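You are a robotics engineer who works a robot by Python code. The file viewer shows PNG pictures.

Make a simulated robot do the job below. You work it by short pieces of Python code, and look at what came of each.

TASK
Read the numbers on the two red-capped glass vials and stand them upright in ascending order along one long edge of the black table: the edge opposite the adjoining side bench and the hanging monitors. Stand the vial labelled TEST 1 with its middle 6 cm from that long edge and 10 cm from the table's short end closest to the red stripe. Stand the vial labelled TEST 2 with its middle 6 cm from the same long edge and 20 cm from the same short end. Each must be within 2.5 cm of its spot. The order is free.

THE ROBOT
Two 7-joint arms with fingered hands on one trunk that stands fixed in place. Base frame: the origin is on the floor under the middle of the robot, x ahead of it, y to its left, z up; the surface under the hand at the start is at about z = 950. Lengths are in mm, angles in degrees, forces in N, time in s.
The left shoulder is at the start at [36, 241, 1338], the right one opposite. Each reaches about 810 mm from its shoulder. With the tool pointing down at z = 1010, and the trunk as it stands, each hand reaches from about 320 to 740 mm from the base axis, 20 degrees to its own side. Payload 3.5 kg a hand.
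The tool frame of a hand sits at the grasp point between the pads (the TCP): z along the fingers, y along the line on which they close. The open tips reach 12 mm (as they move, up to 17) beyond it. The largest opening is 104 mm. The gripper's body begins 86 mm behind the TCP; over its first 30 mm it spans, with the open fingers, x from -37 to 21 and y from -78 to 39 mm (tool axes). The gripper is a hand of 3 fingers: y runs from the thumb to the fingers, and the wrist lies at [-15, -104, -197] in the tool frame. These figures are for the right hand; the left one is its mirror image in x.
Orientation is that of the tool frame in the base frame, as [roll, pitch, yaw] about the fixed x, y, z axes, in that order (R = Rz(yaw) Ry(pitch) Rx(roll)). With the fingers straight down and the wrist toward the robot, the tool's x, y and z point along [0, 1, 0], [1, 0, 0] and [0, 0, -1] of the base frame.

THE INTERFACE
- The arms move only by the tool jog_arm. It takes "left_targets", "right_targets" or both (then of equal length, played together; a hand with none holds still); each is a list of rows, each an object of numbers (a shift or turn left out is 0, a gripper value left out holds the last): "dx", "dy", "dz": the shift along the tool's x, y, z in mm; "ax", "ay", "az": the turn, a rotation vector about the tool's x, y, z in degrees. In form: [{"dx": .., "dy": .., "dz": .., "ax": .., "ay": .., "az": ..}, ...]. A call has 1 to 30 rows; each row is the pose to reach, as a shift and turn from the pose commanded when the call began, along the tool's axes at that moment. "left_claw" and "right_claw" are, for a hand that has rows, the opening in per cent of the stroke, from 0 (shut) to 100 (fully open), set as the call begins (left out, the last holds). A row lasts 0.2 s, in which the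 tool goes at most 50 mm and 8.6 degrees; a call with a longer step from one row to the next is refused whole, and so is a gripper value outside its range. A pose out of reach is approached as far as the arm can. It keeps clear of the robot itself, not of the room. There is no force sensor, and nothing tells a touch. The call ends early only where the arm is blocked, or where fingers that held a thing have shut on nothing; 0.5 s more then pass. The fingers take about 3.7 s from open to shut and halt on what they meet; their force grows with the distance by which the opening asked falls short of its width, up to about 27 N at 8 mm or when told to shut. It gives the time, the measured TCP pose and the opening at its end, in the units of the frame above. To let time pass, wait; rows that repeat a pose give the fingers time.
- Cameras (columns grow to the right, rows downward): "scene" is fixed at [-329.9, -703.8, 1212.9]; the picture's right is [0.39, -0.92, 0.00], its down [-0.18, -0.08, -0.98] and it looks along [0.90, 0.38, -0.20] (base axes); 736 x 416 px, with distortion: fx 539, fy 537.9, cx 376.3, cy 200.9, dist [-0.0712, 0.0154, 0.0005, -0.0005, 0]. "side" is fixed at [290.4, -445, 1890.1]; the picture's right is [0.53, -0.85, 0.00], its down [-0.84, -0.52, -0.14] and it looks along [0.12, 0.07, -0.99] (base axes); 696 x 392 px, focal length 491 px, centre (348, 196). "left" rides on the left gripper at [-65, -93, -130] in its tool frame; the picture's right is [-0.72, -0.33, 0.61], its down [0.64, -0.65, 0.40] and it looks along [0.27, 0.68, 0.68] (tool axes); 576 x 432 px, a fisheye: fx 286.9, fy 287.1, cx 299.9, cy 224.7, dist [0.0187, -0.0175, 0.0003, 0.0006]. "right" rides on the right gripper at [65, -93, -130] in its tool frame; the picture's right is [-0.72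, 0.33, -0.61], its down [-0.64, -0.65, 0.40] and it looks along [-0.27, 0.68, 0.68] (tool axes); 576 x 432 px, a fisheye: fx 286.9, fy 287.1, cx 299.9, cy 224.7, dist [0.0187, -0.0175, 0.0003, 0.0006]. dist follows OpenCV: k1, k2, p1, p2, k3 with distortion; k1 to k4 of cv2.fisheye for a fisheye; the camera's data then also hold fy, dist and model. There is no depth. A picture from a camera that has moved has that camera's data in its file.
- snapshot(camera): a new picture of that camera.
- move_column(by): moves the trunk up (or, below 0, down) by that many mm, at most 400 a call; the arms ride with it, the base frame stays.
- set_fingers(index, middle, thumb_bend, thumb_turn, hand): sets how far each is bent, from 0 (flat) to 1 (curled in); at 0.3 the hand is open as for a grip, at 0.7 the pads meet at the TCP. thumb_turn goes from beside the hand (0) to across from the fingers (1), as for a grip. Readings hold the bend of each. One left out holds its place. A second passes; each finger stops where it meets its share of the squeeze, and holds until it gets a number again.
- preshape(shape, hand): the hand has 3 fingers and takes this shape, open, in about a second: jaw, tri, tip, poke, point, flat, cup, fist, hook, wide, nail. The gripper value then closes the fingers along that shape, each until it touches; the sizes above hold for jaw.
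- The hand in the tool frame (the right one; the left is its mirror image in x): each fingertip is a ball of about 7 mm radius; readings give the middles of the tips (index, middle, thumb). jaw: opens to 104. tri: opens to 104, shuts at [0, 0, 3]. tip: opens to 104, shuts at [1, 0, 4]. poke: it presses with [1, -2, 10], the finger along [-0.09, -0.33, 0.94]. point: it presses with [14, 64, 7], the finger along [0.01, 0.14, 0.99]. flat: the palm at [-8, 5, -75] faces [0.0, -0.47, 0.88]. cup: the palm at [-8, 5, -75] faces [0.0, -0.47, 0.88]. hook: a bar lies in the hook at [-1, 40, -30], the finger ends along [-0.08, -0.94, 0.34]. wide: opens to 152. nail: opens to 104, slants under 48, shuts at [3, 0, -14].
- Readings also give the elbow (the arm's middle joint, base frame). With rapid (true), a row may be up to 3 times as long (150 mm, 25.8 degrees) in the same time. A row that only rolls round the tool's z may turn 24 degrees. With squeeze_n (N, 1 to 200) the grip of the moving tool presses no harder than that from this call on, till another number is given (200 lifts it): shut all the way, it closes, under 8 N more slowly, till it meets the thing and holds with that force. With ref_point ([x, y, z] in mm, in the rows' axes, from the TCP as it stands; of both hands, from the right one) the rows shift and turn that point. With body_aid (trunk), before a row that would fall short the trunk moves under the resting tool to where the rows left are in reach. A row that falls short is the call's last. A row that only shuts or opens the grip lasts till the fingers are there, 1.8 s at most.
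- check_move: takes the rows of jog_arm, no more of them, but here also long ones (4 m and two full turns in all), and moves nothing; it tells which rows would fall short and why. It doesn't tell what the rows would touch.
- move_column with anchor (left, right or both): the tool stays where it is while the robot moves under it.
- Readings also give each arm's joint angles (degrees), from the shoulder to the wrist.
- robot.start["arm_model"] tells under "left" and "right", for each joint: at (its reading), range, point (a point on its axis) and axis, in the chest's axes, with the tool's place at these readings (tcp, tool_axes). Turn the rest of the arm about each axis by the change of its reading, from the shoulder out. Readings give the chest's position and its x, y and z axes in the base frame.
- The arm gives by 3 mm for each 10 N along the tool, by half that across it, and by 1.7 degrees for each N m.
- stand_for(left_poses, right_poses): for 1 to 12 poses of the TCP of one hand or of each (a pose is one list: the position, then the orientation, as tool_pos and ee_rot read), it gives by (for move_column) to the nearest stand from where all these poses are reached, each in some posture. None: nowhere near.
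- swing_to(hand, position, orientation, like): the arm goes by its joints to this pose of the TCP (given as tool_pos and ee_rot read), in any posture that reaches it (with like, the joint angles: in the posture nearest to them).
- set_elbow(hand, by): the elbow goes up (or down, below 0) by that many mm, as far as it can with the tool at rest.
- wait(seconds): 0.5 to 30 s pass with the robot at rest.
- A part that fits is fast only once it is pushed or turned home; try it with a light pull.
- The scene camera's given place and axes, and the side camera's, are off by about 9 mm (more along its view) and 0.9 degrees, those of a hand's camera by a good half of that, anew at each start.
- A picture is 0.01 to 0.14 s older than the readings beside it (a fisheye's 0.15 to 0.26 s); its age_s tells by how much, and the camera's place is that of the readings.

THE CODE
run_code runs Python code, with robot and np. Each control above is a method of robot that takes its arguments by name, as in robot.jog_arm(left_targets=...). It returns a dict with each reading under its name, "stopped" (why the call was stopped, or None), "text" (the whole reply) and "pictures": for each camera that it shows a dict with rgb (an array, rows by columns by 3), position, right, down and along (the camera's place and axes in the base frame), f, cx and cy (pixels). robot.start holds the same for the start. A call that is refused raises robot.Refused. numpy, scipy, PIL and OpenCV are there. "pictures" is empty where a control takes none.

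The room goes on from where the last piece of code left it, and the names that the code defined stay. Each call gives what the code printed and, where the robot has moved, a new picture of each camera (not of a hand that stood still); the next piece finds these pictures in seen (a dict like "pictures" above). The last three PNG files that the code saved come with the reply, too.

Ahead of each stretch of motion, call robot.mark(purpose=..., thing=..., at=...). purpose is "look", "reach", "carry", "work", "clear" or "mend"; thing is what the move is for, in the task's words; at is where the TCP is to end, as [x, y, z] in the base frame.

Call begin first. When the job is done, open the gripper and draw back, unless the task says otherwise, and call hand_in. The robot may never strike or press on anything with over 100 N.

Request:
begin()

```text
The code runs in /workdir/runs/start0.
t: 0.0
left_tool_pos: [432.7, -78.7, 1189.5]
left_ee_rot: [180.0, 0.0, 90.0]
left_grip_width: 103.8
left_shape: jaw
left_bend: [0.3, 0.3, 0.3, 0.97]
left_fingertips: [[-6.2, 58.5, 2.5], [11.3, 59.3, 4.2], [0.6, -59.1, 2.6]]
left_joint angles: [75.7, -5.1, -64.8, 98.0, 33.8, -115.2, 76.5]
left_elbow: [320.1, 188.2, 1264.6]
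right_tool_pos: [306.2, -466.9, 1171.6]
right_ee_rot: [179.9, -0.1, 90.0]
right_grip_width: 103.7
right_shape: jaw
right_bend: [0.3, 0.3, 0.3, 0.97]
right_fingertips: [[5.0, 58.1, 2.7], [-11.3, 59.1, 4.3], [0.2, -59.1, 1.9]]
right_joint angles: [10.4, 146.1, -49.4, 131.0, 29.2, 6.3, 93.7]
right_elbow: [20.9, -426.1, 1575.9]
trunk travel left (down, up): [-433.0, 321.0]
chest position: [16.8, 0.3, 1338.8]
chest axes: [[0.9989, 0.0, -0.0459], [0.0, 1.0, 0.0], [0.0459, 0.0, 0.9989]]
at 0 s; pictures: scene, right, left, side
```

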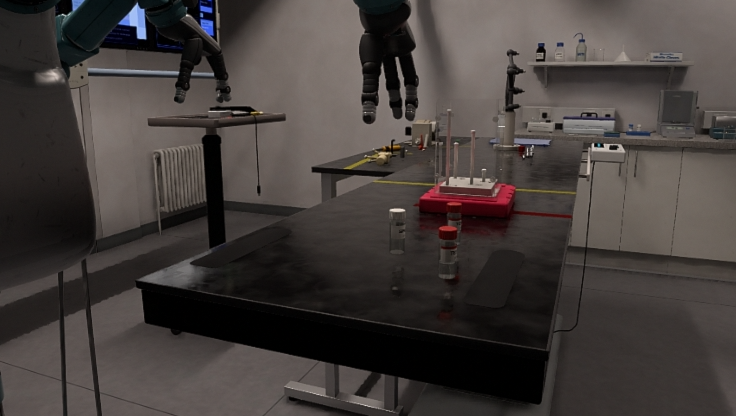

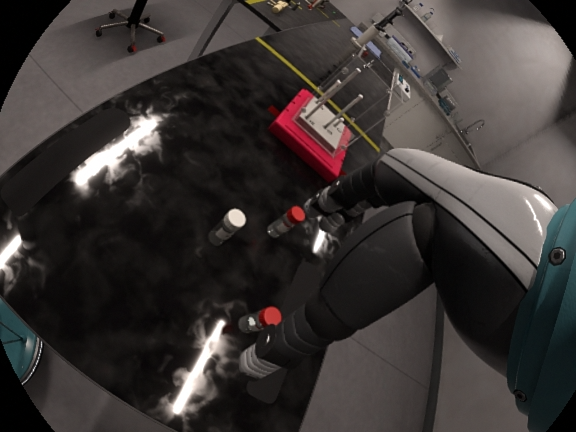

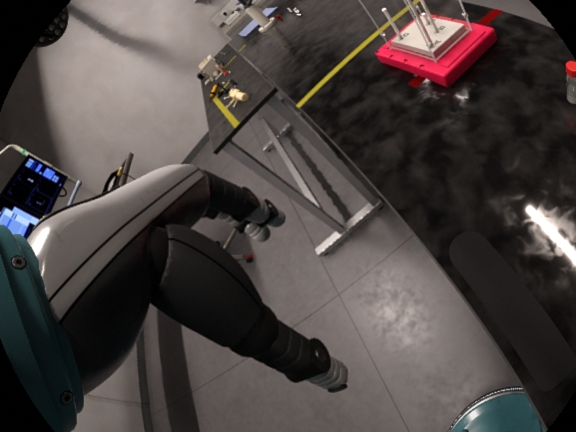

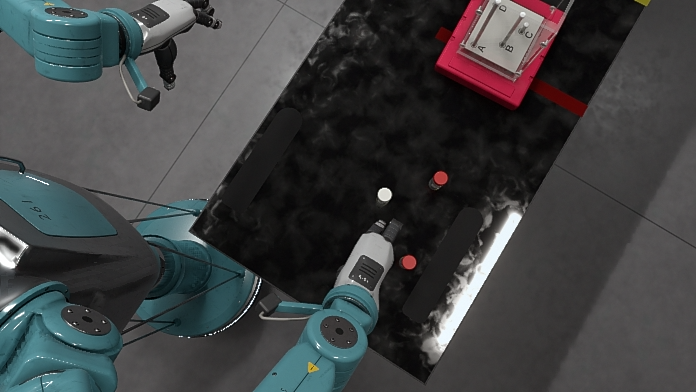

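```python
from PIL import Image
import cv2
S=robot.start
print(S.keys())
P=S['pictures']
for k,p in P.items():
    print(k,{a:b for a,b in p.items() if a!='rgb'})
    Image.fromarray(p['rgb']).save(f's_{k}.png')
def crop(p,box,s,name,gain=1.0):
    im=np.clip(255*(p['rgb']/255.)**(1/gain),0,255).astype(np.uint8)
    Image.fromarray(im).crop(box).resize((int((box[2]-box[0])*s),int((box[3]-box[1])*s)),Image.BICUBIC).save(name)
crop(P['scene'],(370,190,490,300),9,'a.png',1.5)
crop(P['right'],(195,190,325,350),7,'b.png',1.5)
crop(P['side'],(170,0,696,392),2.5,'c.png',1.8)
print(S['arm_model'])
```

```text
dict_keys(['stopped', 'text', 't', 'left_tool_pos', 'left_ee_rot', 'left_grip_width', 'left_shape', 'left_bend', 'left_fingertips', 'left_joint angles', 'left_elbow', 'right_tool_pos', 'right_ee_rot', 'right_grip_width', 'right_shape', 'right_bend', 'right_fingertips', 'right_joint angles', 'right_elbow', 'trunk travel left (down, up)', 'chest position', 'chest axes', 'pictures', 'arm_model'])
scene {'position': array([-329.9, -703.8, 1212.9]), 'right': array([ 0.3873, -0.922 ,  0.    ]), 'down': array([-0.1831, -0.0769, -0.9801]), 'along': array([ 0.9036,  0.3796, -0.1986]), 'f': 539.0, 'cx': 376.3, 'cy': 200.9, 'fy': 537.9, 'dist': array([-0.0712,  0.0154,  0.0005, -0.0005,  0.    ]), 'model': 'radial', 'age_s': 0.026}
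right {'position': array([ 211.5, -402.8, 1301.8]), 'right': array([ 0.3258, -0.7197,  0.613 ]), 'down': array([-0.6538, -0.6399, -0.4039]), 'along': array([ 0.6829, -0.2693, -0.6791]), 'f': 286.9, 'cx': 299.9, 'cy': 224.7, 'fy': 287.1, 'dist': array([ 0.0187, -0.0175,  0.0003,  0.0006]), 'model': 'fisheye', 'age_s': 0.245}
left {'position': array([ 340.4, -143.4, 1319.7]), 'right': array([-0.3267, -0.7192, -0.6133]), 'down': array([-0.654 ,  0.6404, -0.4027]), 'along': array([ 0.6823,  0.2695, -0.6795]), 'f': 286.9, 'cx': 299.9, 'cy': 224.7, 'fy': 287.1, 'dist': array([ 0.0187, -0.0175,  0.0003,  0.0006]), 'model': 'fisheye', 'age_s': 0.172}
side {'position': array([ 290.4, -445. , 1890.1]), 'right': array([ 0.5277, -0.8494,  0.    ]), 'down': array([-0.8416, -0.5228, -0.1358]), 'along': array([ 0.1154,  0.0717, -0.9907]), 'f': 491.4, 'cx': 348.0, 'cy': 196.0, 'age_s': 0.028}
{'left': {'at': [75.73, -5.1, -64.8, 98.01, 33.75, -115.17, 76.47], 'range': [[-66.0, 170.0], [-23.0, 147.0], [-147.0, 147.0], [2.0, 144.0], [-164.0, 164.0], [-115.0, 115.0], [-172.0, 172.0]], 'point': [[20.0, 173.5, 0.0], [20.0, 240.5, 0.0], [107.3, 232.5, -22.2], [311.9, 187.8, -61.6], [329.9, 103.3, -25.7], [309.5, -63.3, 61.9], [344.6, -63.3, 19.5]], 'axis': [[0.0, -1.0, 0.0], [0.2465, 0.0, 0.9691], [-0.9653, 0.0889, 0.2455], [-0.2597, -0.4242, -0.8675], [0.1077, 0.88, -0.4625], [-0.7491, -0.234, -0.6197], [-0.6374, -0.0003, 0.7706]], 'slides': [False, False, False, False, False, False, False], 'tcp': [422.8, -78.4, -130.4], 'tool_axes': [[-0.0002, 1.0, 0.0002], [0.999, 0.0002, 0.0453], [0.0453, 0.0002, -0.999]]}, 'right': {'at': [10.44, 146.12, -49.41, 131.02, 29.15, 6.33, 93.74], 'range': [[-66.0, 170.0], [-23.0, 147.0], [-147.0, 147.0], [2.0, 144.0], [-164.0, 164.0], [-115.0, 115.0], [-172.0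, 172.0]], 'point': [[20.0, -173.5, 0.0], [20.0, -240.5, 0.0], [6.4, -291.0, 73.9], [-4.8, -426.8, 237.7], [62.4, -460.5, 182.0], [183.4, -481.3, 37.9], [218.5, -481.3, -4.5]], 'axis': [[0.0, -1.0, 0.0], [-0.9834, 0.0, -0.1813], [-0.1505, -0.5574, 0.8165], [0.6811, 0.5401, 0.4943], [0.6394, -0.1099, -0.761], [0.7686, 0.0652, 0.6364], [0.6377, 0.0001, -0.7702]], 'slides': [False, False, False, False, False, False, False], 'tcp': [296.8, -466.2, -154.4], 'tool_axes': [[0.0, 1.0, 0.0002], [0.999, 0.0, 0.0458], [0.0458, 0.0002, -0.999]]}}
at 0 s; pictures: a.png, b.png, c.png
```

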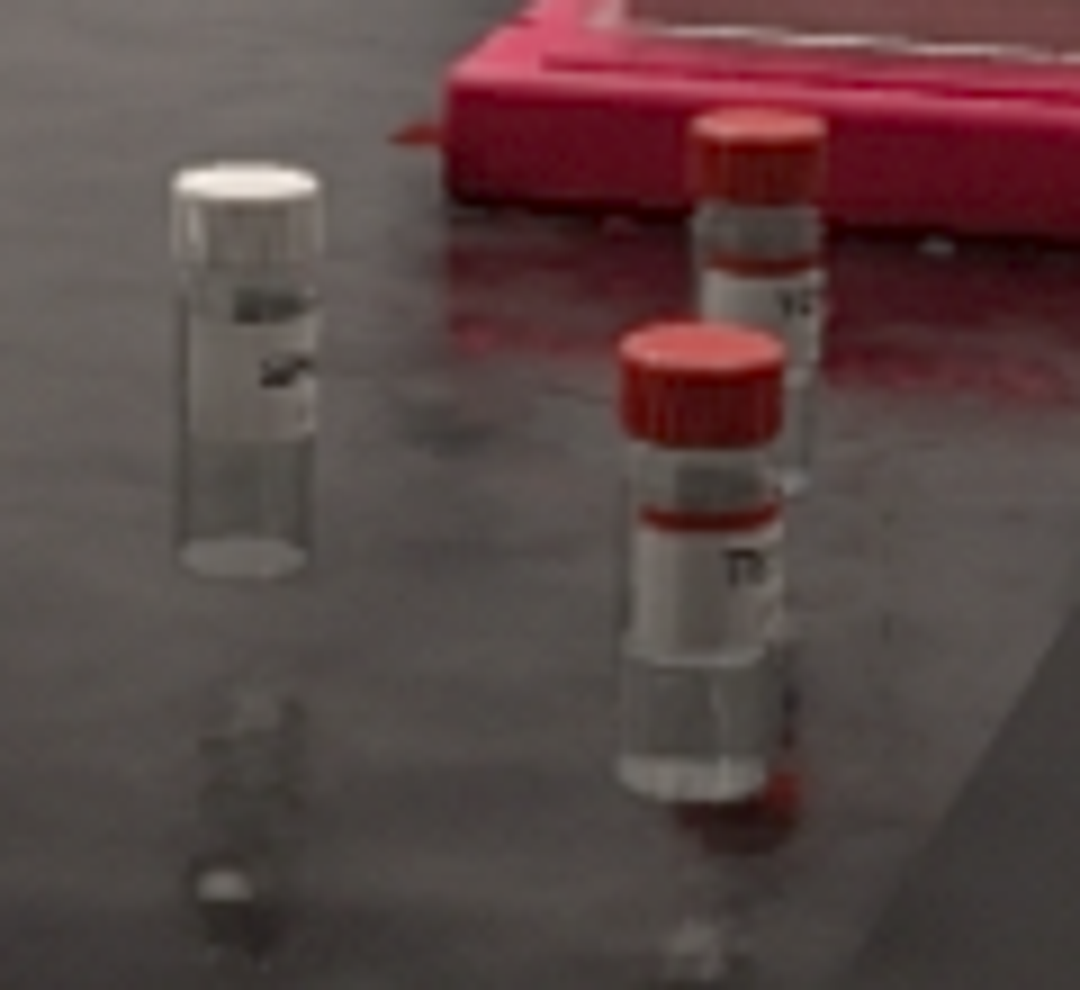

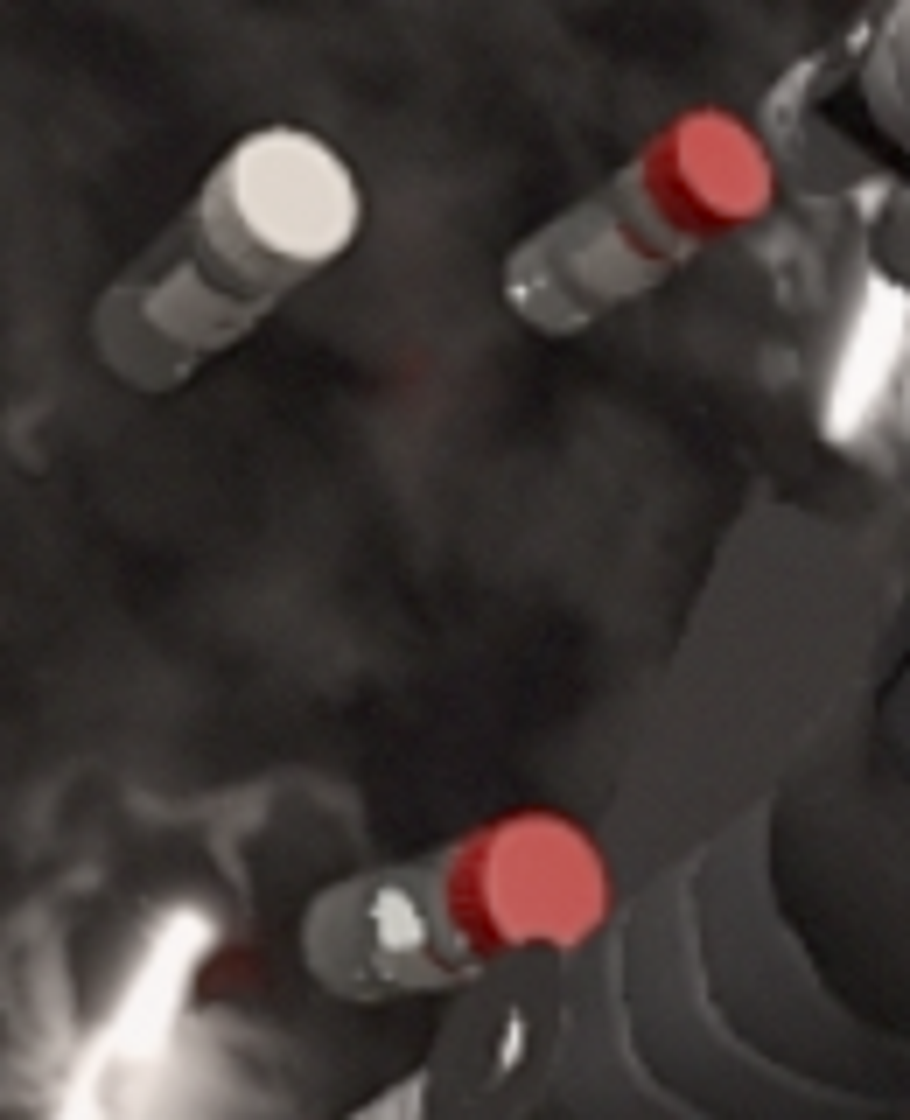

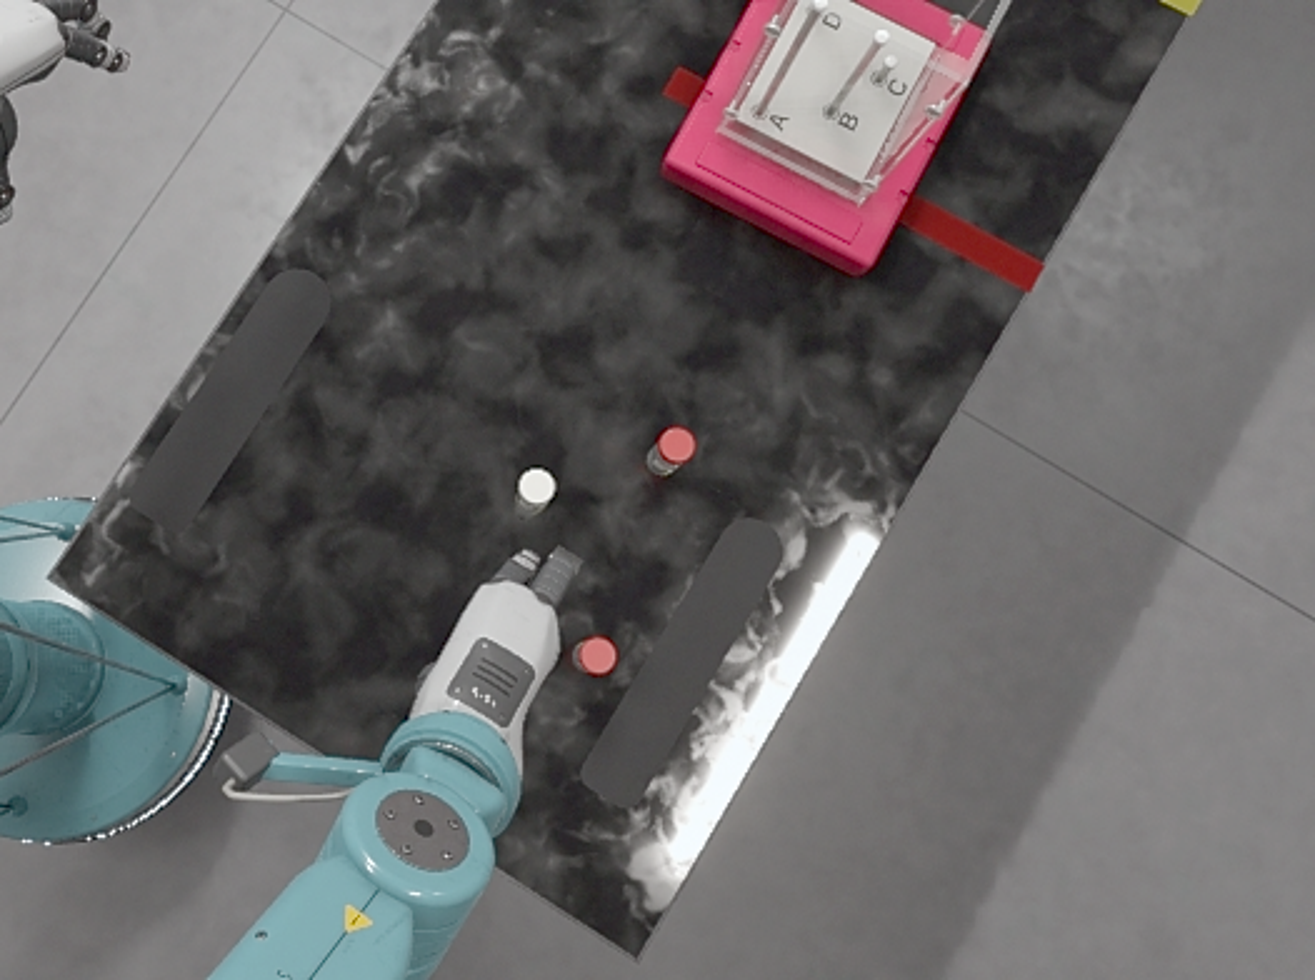

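```python
from scipy.spatial.transform import Rotation as Rot, Slerp
from scipy.optimize import least_squares
np.set_printoptions(precision=1,suppress=True)
def Kof(p): return np.array([[p['f'],0,p['cx']],[0,p.get('fy',p['f']),p['cy']],[0,0,1.]])
def Rc(p): return np.array([p['right'],p['down'],p['along']]).T
def ray(p,uv):
    pt=np.array(uv,float).reshape(1,1,2)
    if p.get('model')=='fisheye': n=cv2.fisheye.undistortPoints(pt,Kof(p),np.array(p['dist'],float))[0,0]
    elif 'dist' in p: n=cv2.undistortPoints(pt,Kof(p),np.array(p['dist'],float))[0,0]
    else: n=np.array([(uv[0]-p['cx'])/p['f'],(uv[1]-p['cy'])/p['f']])
    d=Rc(p)@np.array([n[0],n[1],1.]); return np.array(p['position'],float),d/np.linalg.norm(d)
def proj(p,X):
    c=Rc(p).T@(np.array(X,float)-p['position'])
    if p.get('model')=='fisheye':
        r=np.hypot(c[0],c[1]); th=np.arctan2(r,c[2]); k=p['dist']
        td=th*(1+k[0]*th**2+k[1]*th**4+k[2]*th**6+k[3]*th**8)
        return np.array([p['cx']+p['f']*td*c[0]/r,p['cy']+p['fy']*td*c[1]/r])
    return cv2.projectPoints(c.reshape(1,1,3),np.zeros(3),np.zeros(3),Kof(p),np.array(p.get('dist',np.zeros(5)),float))[0][0,0]
def onz(p,uv,z):
    o,d=ray(p,uv); return o+d*(z-o[2])/d[2]
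def tri(*obs):
    A=np.zeros((3,3));b=np.zeros(3)
    rs=[ray(p,uv) for p,uv in obs]
    for o,d in rs:
        M=np.eye(3)-np.outer(d,d);A+=M;b+=M@o
    X=np.linalg.solve(A,b)
    return X,np.array([np.linalg.norm(np.cross(X-o,d)) for o,d in rs])
sc,sd,rc,lc=P['scene'],P['side'],P['right'],P['left']
fa=lambda x,y:(370+x/9-.5,190+y/9-.5)
fb=lambda x,y:(195+x/7-.5,190+y/7-.5)
fc=lambda x,y:(170+x/2.5-.5,y/2.5-.5)
for n,a,b,c in [('near',(702,346),(546,880),(598,656)),('far',(759,125),(724,166),(677,444)),('white',(246,183),(296,193),(537,485))]:
    print(n,tri((sc,fa(*a)),(rc,fb(*b)),(sd,fc(*c))),tri((sc,fa(*a)),(sd,fc(*c))),tri((sc,fa(*a)),(rc,fb(*b))))
print('corner R',tri((sc,(549,351)),(sd,fc(638,961))))
print('corner L',tri((sc,(136,281)),(sd,fc(48,577))))
for z in (940,950,960):
    print(z,[onz(sd,fc(*q),z) for q in [(638,961),(48,577),(1032,291),(1190,14),(437,0)]])
    print([onz(sc,q,z) for q in [(549,351),(136,281),(572,217),fa(692,777),fa(243,557)]])
crop(sc,(120,170,620,416),2.8,'a.png',1.8)
crop(rc,(0,0,576,432),2.4,'b.png',1.8)
crop(sc,(0,0,736,416),2,'c.png',1.5)
```

```text
near (array([ 345.7, -527.4, 1036.2]), array([4.8, 1. , 5.4])) (array([ 346.2, -527.6, 1036.6]), array([5., 5.])) (array([ 343.1, -524.6, 1037.5]), array([1.6, 1.6]))
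far (array([ 499.3, -497.9, 1036.1]), array([7.1, 4.5, 7.5])) (array([ 501.8, -497. , 1038. ]), array([6.8, 6.8])) (array([ 486.8, -495. , 1040.7]), array([1.3, 1.3]))
white (array([ 422.1, -430.3, 1036.2]), array([8. , 4. , 6.9])) (array([ 424.6, -428.4, 1036.7]), array([7., 7.])) (array([ 412.5, -429.1, 1040.5]), array([3.8, 3.8]))
corner R (array([ 180.2, -674.7,  965.3]), array([1.6, 1.6]))
corner L (array([ 177.6, -149.1,  962.1]), array([9.7, 9.7]))
940 [array([ 177.4, -682.6,  940. ]), array([ 181.7, -150. ,  940. ]), array([ 785. , -688.3,  940. ]), array([1062.1, -687.5,  940. ]), array([ 744.9, -153.6,  940. ])]
[array([ 231.1, -670.2,  940. ]), array([221.8, -85.7, 940. ]), array([ 914.2, -656.9,  940. ]), array([ 425.4, -501.5,  940. ]), array([ 516. , -386.6,  940. ])]
950 [array([ 178.6, -680.1,  950. ]), array([ 182.9, -153.1,  950. ]), array([ 779.8, -685.8,  950. ]), array([1054., -685.,  950.]), array([ 740.1, -156.7,  950. ])]
[array([ 210.6, -671.4,  950. ]), array([ 201.6, -108.3,  950. ]), array([ 868.6, -658.7,  950. ]), array([ 397.8, -508.9,  950. ]), array([ 485. , -398.3,  950. ])]
960 [array([ 179.7, -677.6,  960. ]), array([ 184. , -156.2,  960. ]), array([ 774.6, -683.2,  960. ]), array([1045.9, -682.4,  960. ]), array([ 735.4, -159.8,  960. ])]
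[array([ 190. , -672.7,  960. ]), array([ 181.4, -131. ,  960. ]), array([ 823. , -660.4,  960. ]), array([ 370.1, -516.4,  960. ]), array([ 454. , -409.9,  960. ])]
at 0 s; pictures: a.png, b.png, c.png
```

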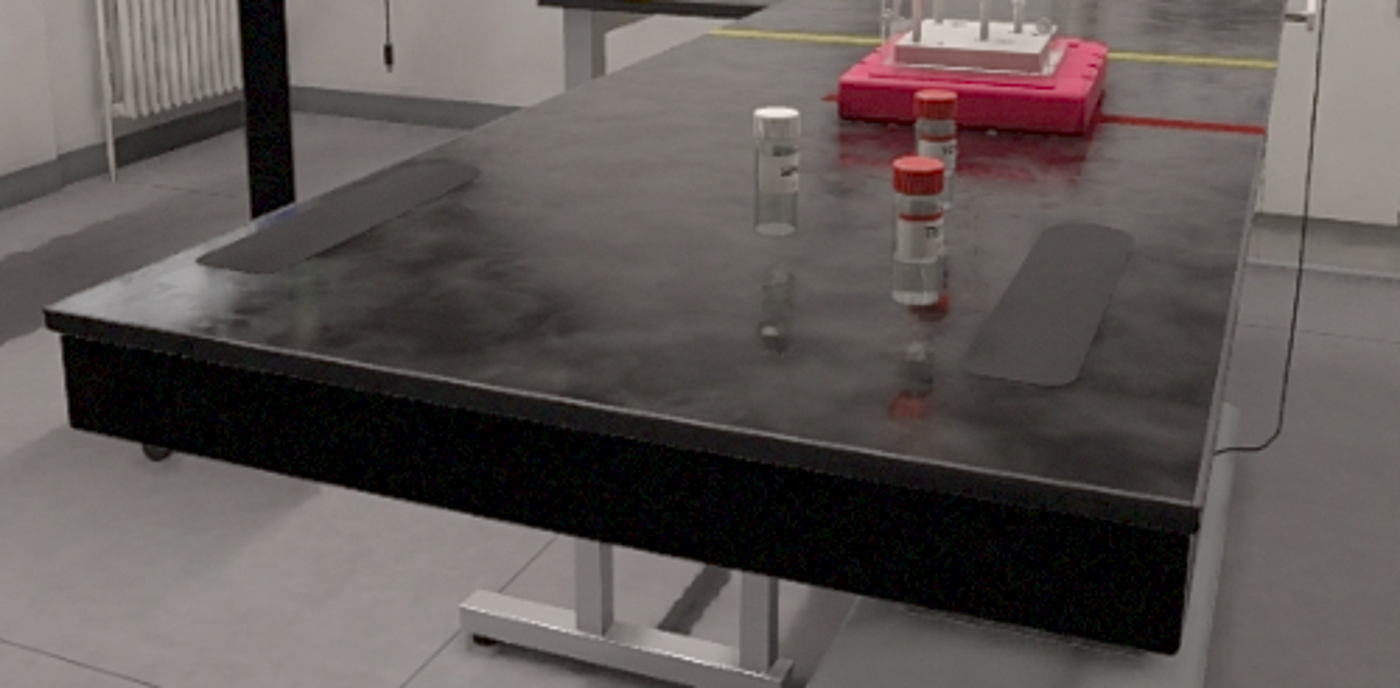

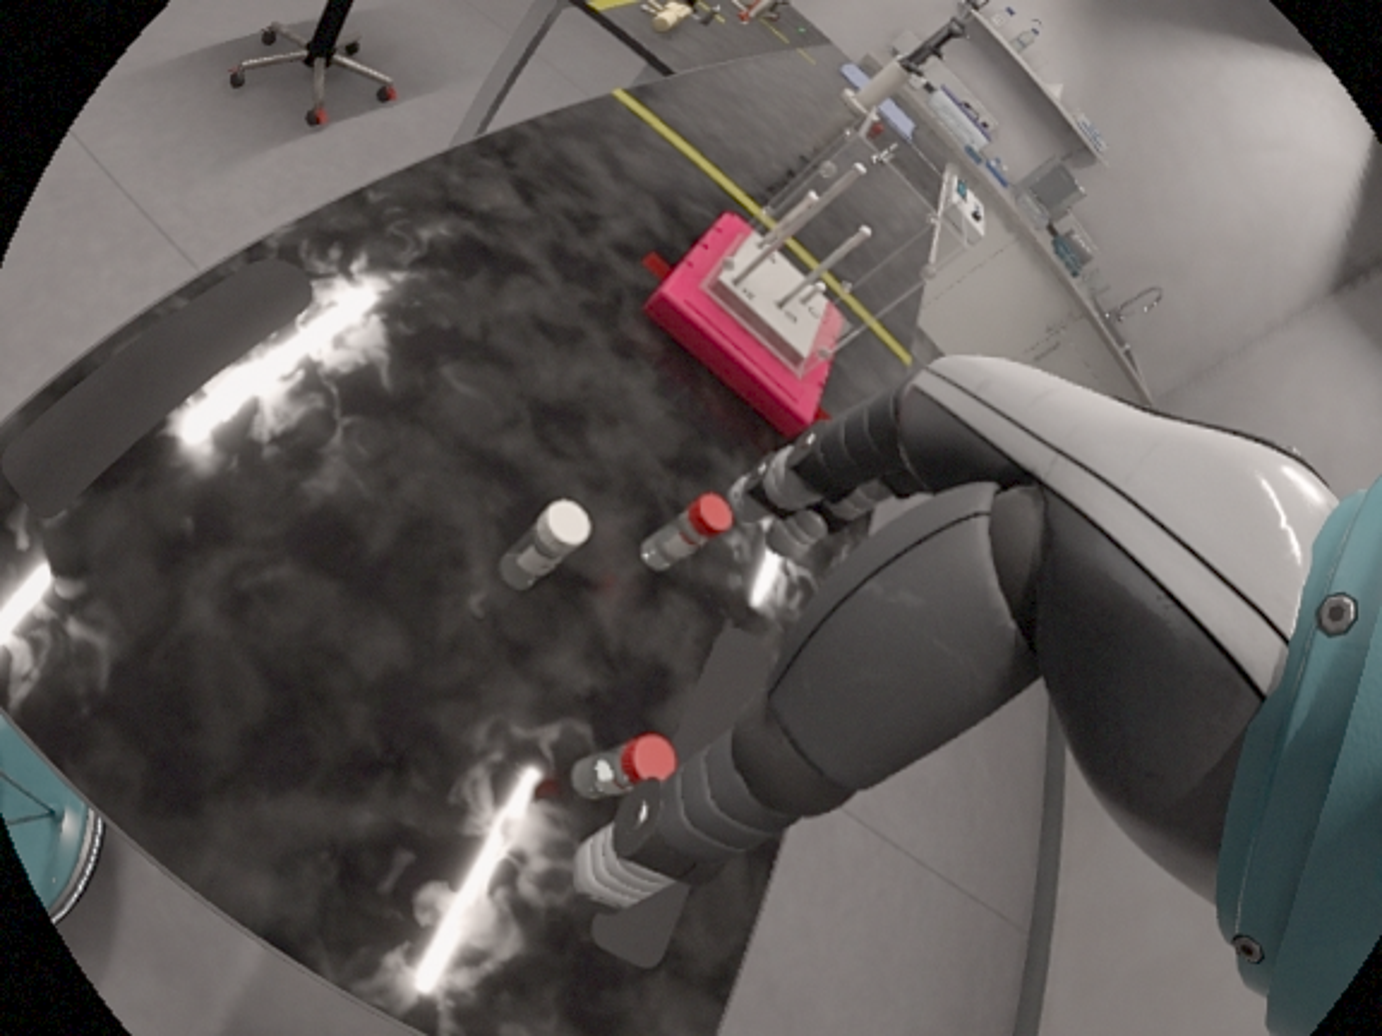

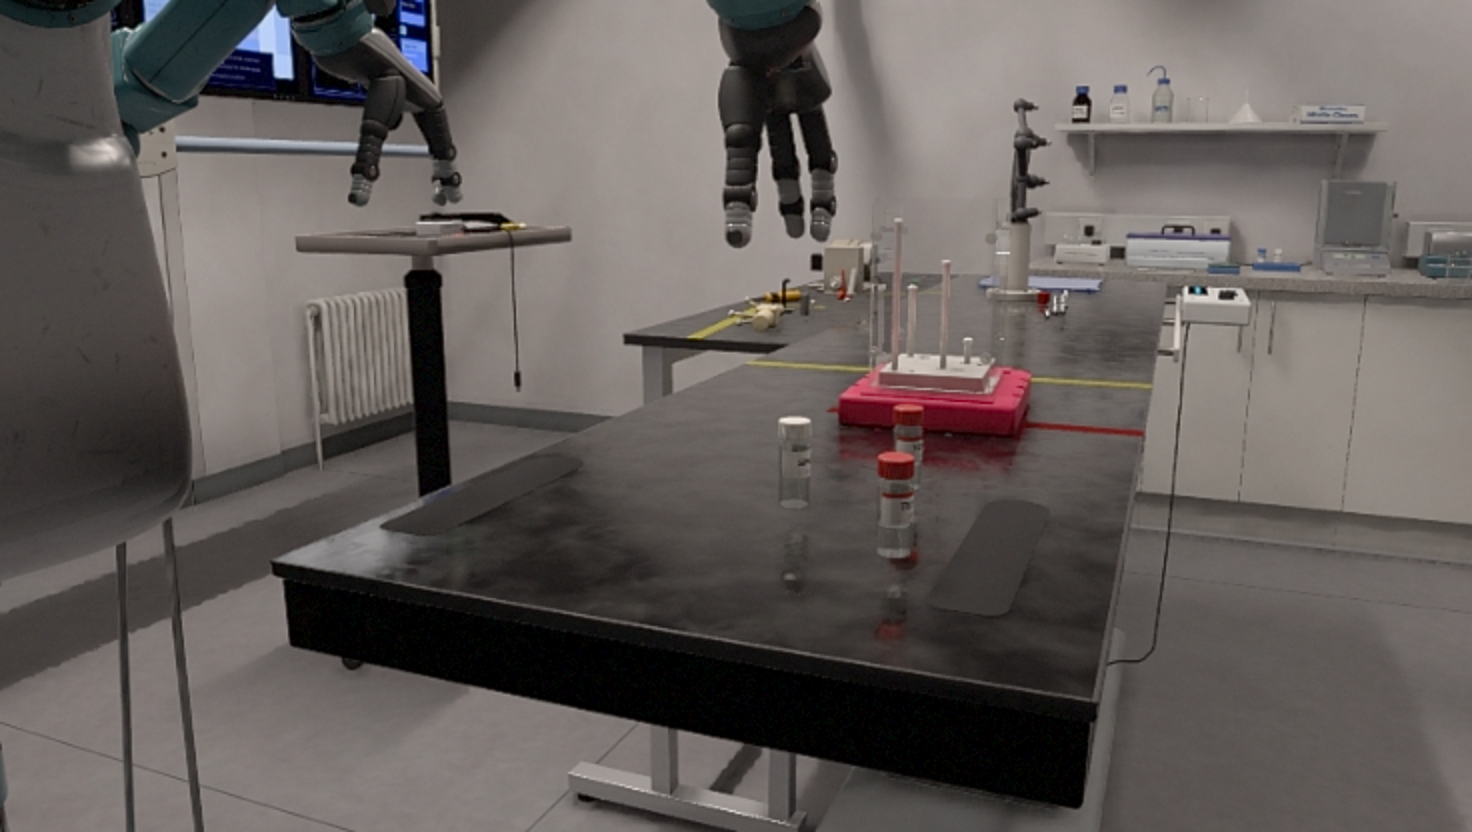

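```python
def avg(cam,n=8):
    ps=[robot.snapshot(camera=cam)['pictures'][cam] for i in range(n)]
    p=dict(ps[-1]); p['rgb']=np.mean([q['rgb'].astype(float) for q in ps],0); return p
sc0=avg('scene',10); sd0=avg('side',4); rc0=avg('right',3)
crop(sc0,(425,195,475,285),12,'a.png',1.5)
crop(sc0,(160,60,430,135),5,'b.png',1.8)
crop(sd0,(130,0,240,110),9,'c.png',1.8)
```

```text
at 0 s; pictures: a.png, b.png, c.png
```

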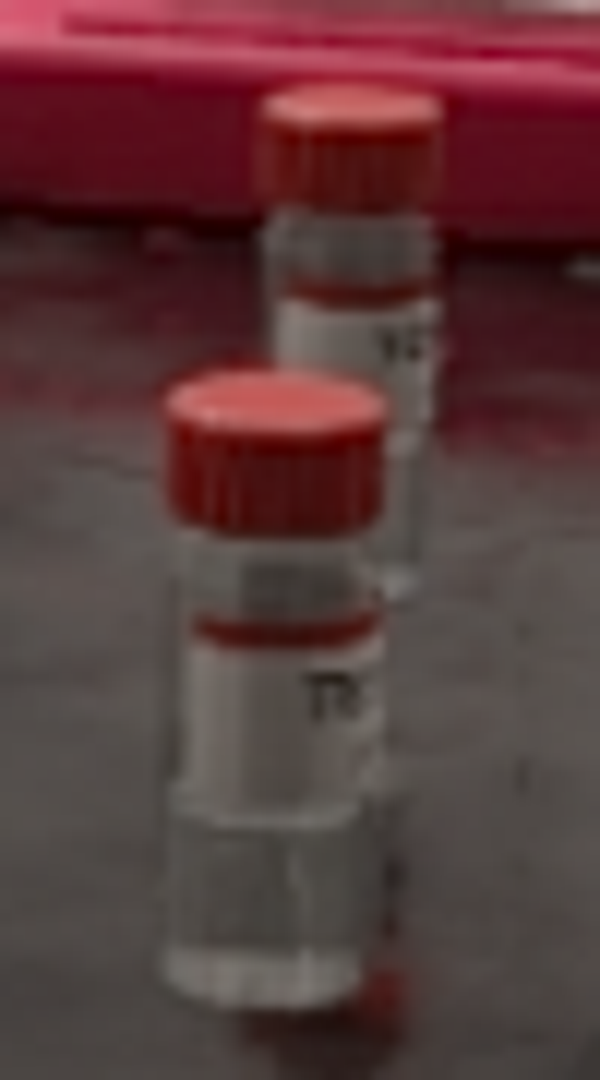

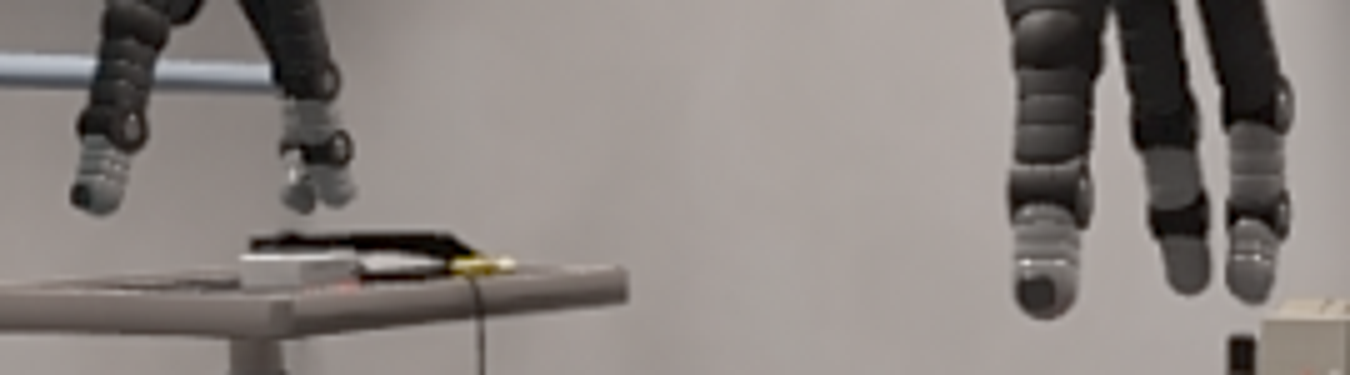

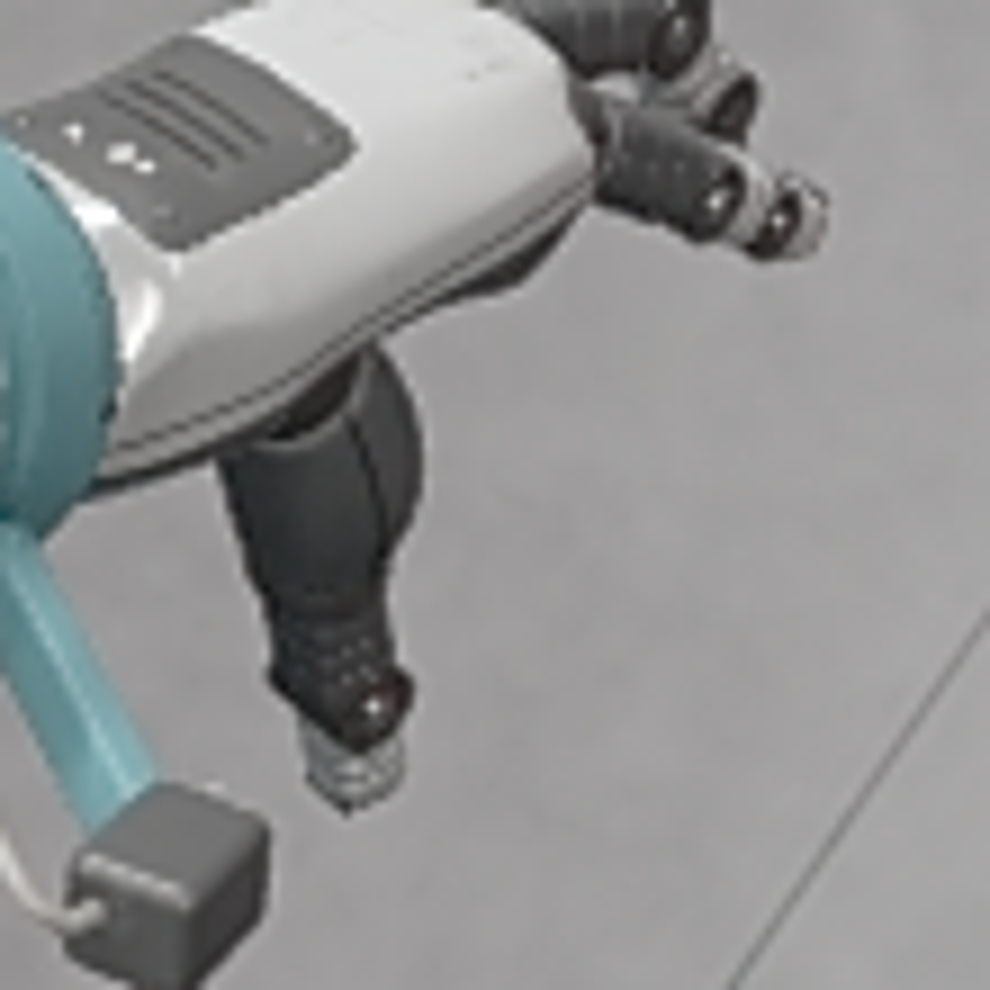

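```python
def Rof(e): return Rot.from_euler('xyz',e,degrees=True).as_matrix()
def tips(r,h): return np.array(r[h+'_tool_pos'])+np.array(r[h+'_fingertips'])@Rof(r[h+'_ee_rot']).T
tR,tL=tips(S,'right'),tips(S,'left')
f2=lambda x,y:(160+x/5-.5,60+y/5-.5); f3=lambda x,y:(130+x/9-.5,y/9-.5)
fA=lambda x,y:(120+x/2.8-.5,170+y/2.8-.5); fB=lambda x,y:(x/2.4-.5,y/2.4-.5)
known=[('scene',sc,tR[2],f2(1046,291)),('scene',sc,tR[0],f2(1188,271)),('scene',sc,tR[1],f2(1251,279)),
       ('scene',sc,tL[2],f2(100,193)),('scene',sc,tL[0],f2(336,189)),('scene',sc,tL[1],f2(299,194)),
       ('side',sd,tL[2],f3(358,765)),('side',sd,tL[0],f3(797,222))]
for n,p,X,uv in known: print(n,proj(p,X),np.array(uv))
pts={'near':[('scene',sc,fa(702,346)),('right',rc,fb(546,880)),('side',sd,fc(598,656))],
'far':[('scene',sc,fa(759,125)),('right',rc,fb(724,166)),('side',sd,fc(677,444))],
'white':[('scene',sc,fa(246,183)),('right',rc,fb(296,193)),('side',sd,fc(537,485))],
'cR':[('scene',sc,fA(1198,504)),('side',sd,fc(638,961))],
'cL':[('scene',sc,fA(44,310)),('side',sd,fc(48,577))],
'redR':[('scene',sc,fA(1264,135)),('side',sd,fc(1032,291))],
'redL':[('scene',sc,fA(820,99)),('side',sd,fc(663,92)),('right',rc,fB(641,264))],
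'yelR':[('scene',sc,fA(1276,68)),('side',sd,fc(1190,14)),('right',rc,fB(908,365))],
'yelL':[('scene',sc,fA(708,34)),('right',rc,fB(612,93))],
'nearb':[('scene',sc,fa(692,777))],'whiteb':[('scene',sc,fa(243,557))]}
def corr(p,e):
    q=dict(p); R=Rc(p); R2=R@Rot.from_rotvec(np.radians(e[3:])).as_matrix()
    q['position']=np.array(p['position'])+R@e[:3]; q['right'],q['down'],q['along']=R2.T; return q
cams=['scene','side','right']
def solve():
    names=list(pts)
    X0=[tri(*[(p,uv) for _,p,uv in pts[n]])[0] if len(pts[n])>1 else onz(pts[n][0][1],pts[n][0][2],960) for n in names]
    def res(v):
        E={c:v[6*i:6*i+6] for i,c in enumerate(cams)}; zt=v[18]; X={n:v[19+3*i:22+3*i] for i,n in enumerate(names)}
        r=[]
        for c in cams:
            s=.55 if c=='right' else 1
            r+=list(E[c]/(s*np.array([5,5,8,.55,.55,.55])))
        for c,p,Y,uv in known: r+=list((proj(corr(p,E[c]),Y)-uv)/(1.0 if c!='right' else 3))
        for n in names:
            for c,p,uv in pts[n]: r+=list((proj(corr(p,E[c]),X[n])-uv)/.6)
            if n in('cR','cL','redR','redL','yelR','yelL','nearb','whiteb'): r.append((X[n][2]-zt-(1 if n[-1]=='b' else 0))/.7)
        r+=list((X['near']-X['nearb'])[:2]/.5)+list((X['white']-X['whiteb'])[:2]/.5)+[(X['near']-X['far'])[2]/.5]
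        return np.array(r)
    o=least_squares(res,np.r_[np.zeros(18),955,np.ravel(X0)],loss='soft_l1')
    v=o.x; sg=np.sqrt(np.diag(np.linalg.inv(o.jac.T@o.jac)))
    E={c:v[6*i:6*i+6] for i,c in enumerate(cams)}
    X={n:v[19+3*i:22+3*i] for i,n in enumerate(names)}
    print(E,'table',v[18],sg[18],'cost',o.cost)
    for i,n in enumerate(names): print(n,X[n],sg[19+3*i:22+3*i])
    return E,X,v[18]
E,X,zt=solve()
sdc=corr(sd,E['side']); scc=corr(sc,E['scene'])
print('pad',[onz(sdc,fc(*q),zt) for q in [(580,775),(630,807),(783,555),(735,518)]])
print('cap dia',np.linalg.norm(X['near']-scc['position'])*np.linalg.norm(ray(sc,fa(619,370))[1]-ray(sc,fa(785,370))[1]))
crop(sc0,(455,240,560,320),11,'a.png',2.0)
```

```text
scene [380.5 130.3] [368.7 117.7]
scene [410.2 125.2] [397.1 113.7]
scene [421.9 126.6] [409.7 115.3]
scene [191.3 109.1] [179.5  98.1]
scene [238.5 107. ] [226.7  97.3]
scene [231.1 107.9] [219.3  98.3]
side [168.4  84.4] [169.3  84.5]
side [216.2  23.5] [218.1  24.2]
{'scene': array([ 5. , 11.7,  2. , -0.3,  0.9,  0. ]), 'side': array([ 4.9, -0.4, -5.7,  0.1, -0.2, -0.7]), 'right': array([ 0.5, -0.1, -2.6, -0.1,  0.3,  0.1])} table 950.8967463744503 1.4598474281026665 cost 10.276633890246298
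near [ 353.2 -537.  1019.6] [2.2 1.5 1.3]
far [ 512.9 -506.1 1019.6] [2.3 1.7 1.3]
white [ 433.4 -436.3 1019.2] [2.  1.4 1.4]
cR [ 183.4 -684.9  951.1] [3.2 1.9 1.5]
cL [ 180.3 -154.7  950.5] [1.9 1.8 1.5]
redR [ 787.1 -683.   950.9] [3.8 3.2 1.6]
redL [ 772.9 -350.5  951. ] [3.1 2.3 1.6]
yelR [1062.9 -680.3  950.7] [5.4 3.9 1.6]
yelL [1031.9 -149.6  950.8] [7.8 4.1 1.6]
nearb [ 353.2 -537.2  952. ] [2.3 1.5 1.5]
whiteb [ 433.4 -436.3  952.1] [2.1 1.4 1.5]
pad [array([ 274.5, -578.7,  950.9]), array([ 274.6, -622.6,  950.9]), array([ 499.8, -623.5,  950.9]), array([ 504.6, -577.6,  950.9])]
cap dia 24.47486781731936
at 0 s; pictures: a.png
```

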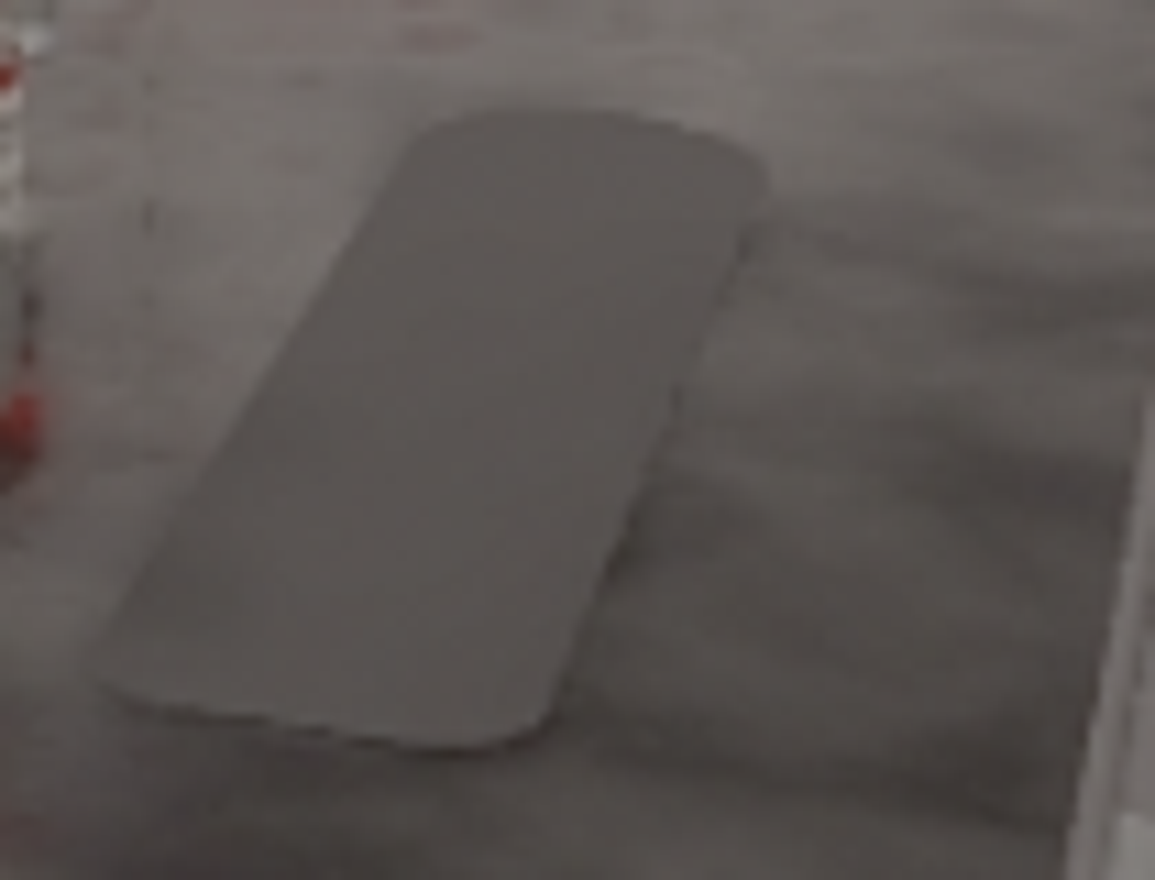

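```python
def Rpsi(psi): return Rof([180,0,90+psi])
cmd={'p':np.array(S['right_tool_pos'],float),'R':Rof(S['right_ee_rot'])}
def row(p,R):
    d=cmd['R'].T@(np.array(p,float)-cmd['p']); a=np.degrees(Rot.from_matrix(cmd['R'].T@R).as_rotvec())
    return dict(zip(['dx','dy','dz','ax','ay','az'],map(float,np.r_[d,a])))
W=[((353,-535,1065),0),((353,-535,1018),0),((350,-545,1055),-10),((333,-600,1055),-55),((283,-622,1050),-55),((283,-622,1018),-55),((283,-622,1070),-55),((513,-504,1070),0),((513,-504,1018),0),((513,-504,1055),0),((383,-622,1055),-55),((383,-622,1018),-55),((383,-622,1130),-55)]
print(robot.check_move(right_targets=[row(p,Rpsi(a)) for p,a in W])['text'])
```

```text
every row is in reach
right fingertips at the last pose, as now bent (base frame): [[421.0, -665.0, 1127.0], [407.0, -676.0, 1126.0], [349.0, -573.0, 1128.0]]
at 0 s; pictures: scene, side
```

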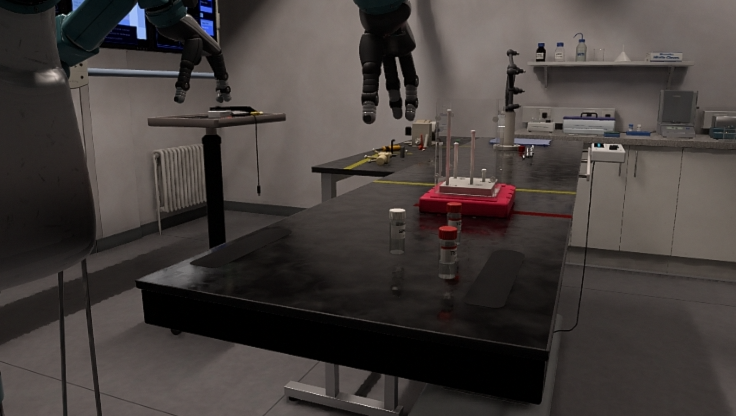

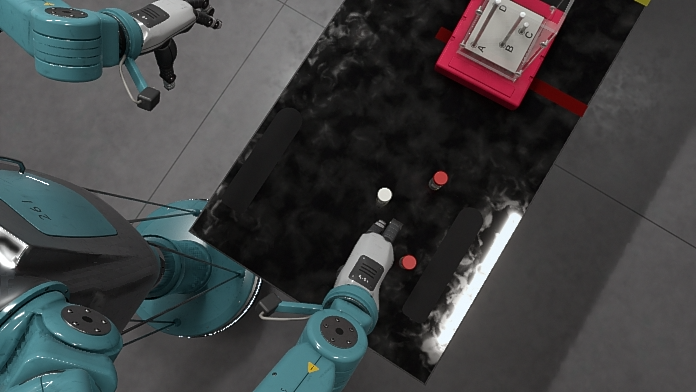

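```python
from scipy.interpolate import PchipInterpolator
cmd['psi']=0.
def go(wps,v=25,w=7,n=None,**kw):
    """smooth path through (pos,psi) waypoints; v, w: peak step per row"""
    Q=np.array([np.r_[cmd['p'],cmd['psi']]]+[np.r_[p,a] for p,a in wps],float)
    d=np.diff(Q,axis=0); s=np.r_[0,np.cumsum(np.maximum(np.linalg.norm(d[:,:3],axis=1)/v,abs(d[:,3])/w)+1e-6)]
    f=PchipInterpolator(s,Q)
    n=n or max(2,int(np.ceil(s[-1]*1.35)))
    u=np.arange(1,n+1)/n; u=.35*u+.65*(3*u**2-2*u**3)
    q=f(u*s[-1])
    r=robot.jog_arm(right_targets=[row(x[:3],Rpsi(x[3])) for x in q],**kw)
    cmd.update(p=q[-1,:3],R=Rpsi(q[-1,3]),psi=q[-1,3]); show(r); return r
def show(r):
    print({k:r[k] for k in ['t','stopped','right_tool_pos','right_ee_rot','right_grip_width','right_fingertips','right_joint angles','right_elbow']})
    if r['stopped'] or 'short' in r['text']: print(r['text'])
robot.mark(purpose='reach',thing='nearer red-capped vial',at=[353,-535,1019])
r1=go([((353,-535,1058),0)],v=26,right_claw=55)
sc1=avg('scene',3); rc1=avg('right',3)
crop(sc1,(400,170,500,290),8,'a.png',1.6)
crop(rc1,(200,180,380,360),6,'b.png',1.7)
print([proj(scc,t) for t in tips(r1,'right')], proj(corr(rc1,E['right']),X['near']))
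```

```text
{'t': 2.1, 'stopped': None, 'right_tool_pos': [351.9, -533.8, 1058.2], 'right_ee_rot': [179.9, -0.1, 90.0], 'right_grip_width': 56.0, 'right_fingertips': [[6.4, 35.4, 3.8], [-10.6, 34.9, 4.1], [0.2, -36.5, 2.7]], 'right_joint angles': [-4.1, 120.5, -43.2, 109.3, 24.8, 2.6, 87.0], 'right_elbow': [74.6, -509.2, 1470.4]}
[array([447.7, 197.3]), array([459.6, 198.5]), array([438.1, 207.2])] [263.2 293.5]
at 2 s; pictures: scene, right, side, a.png, b.png
```

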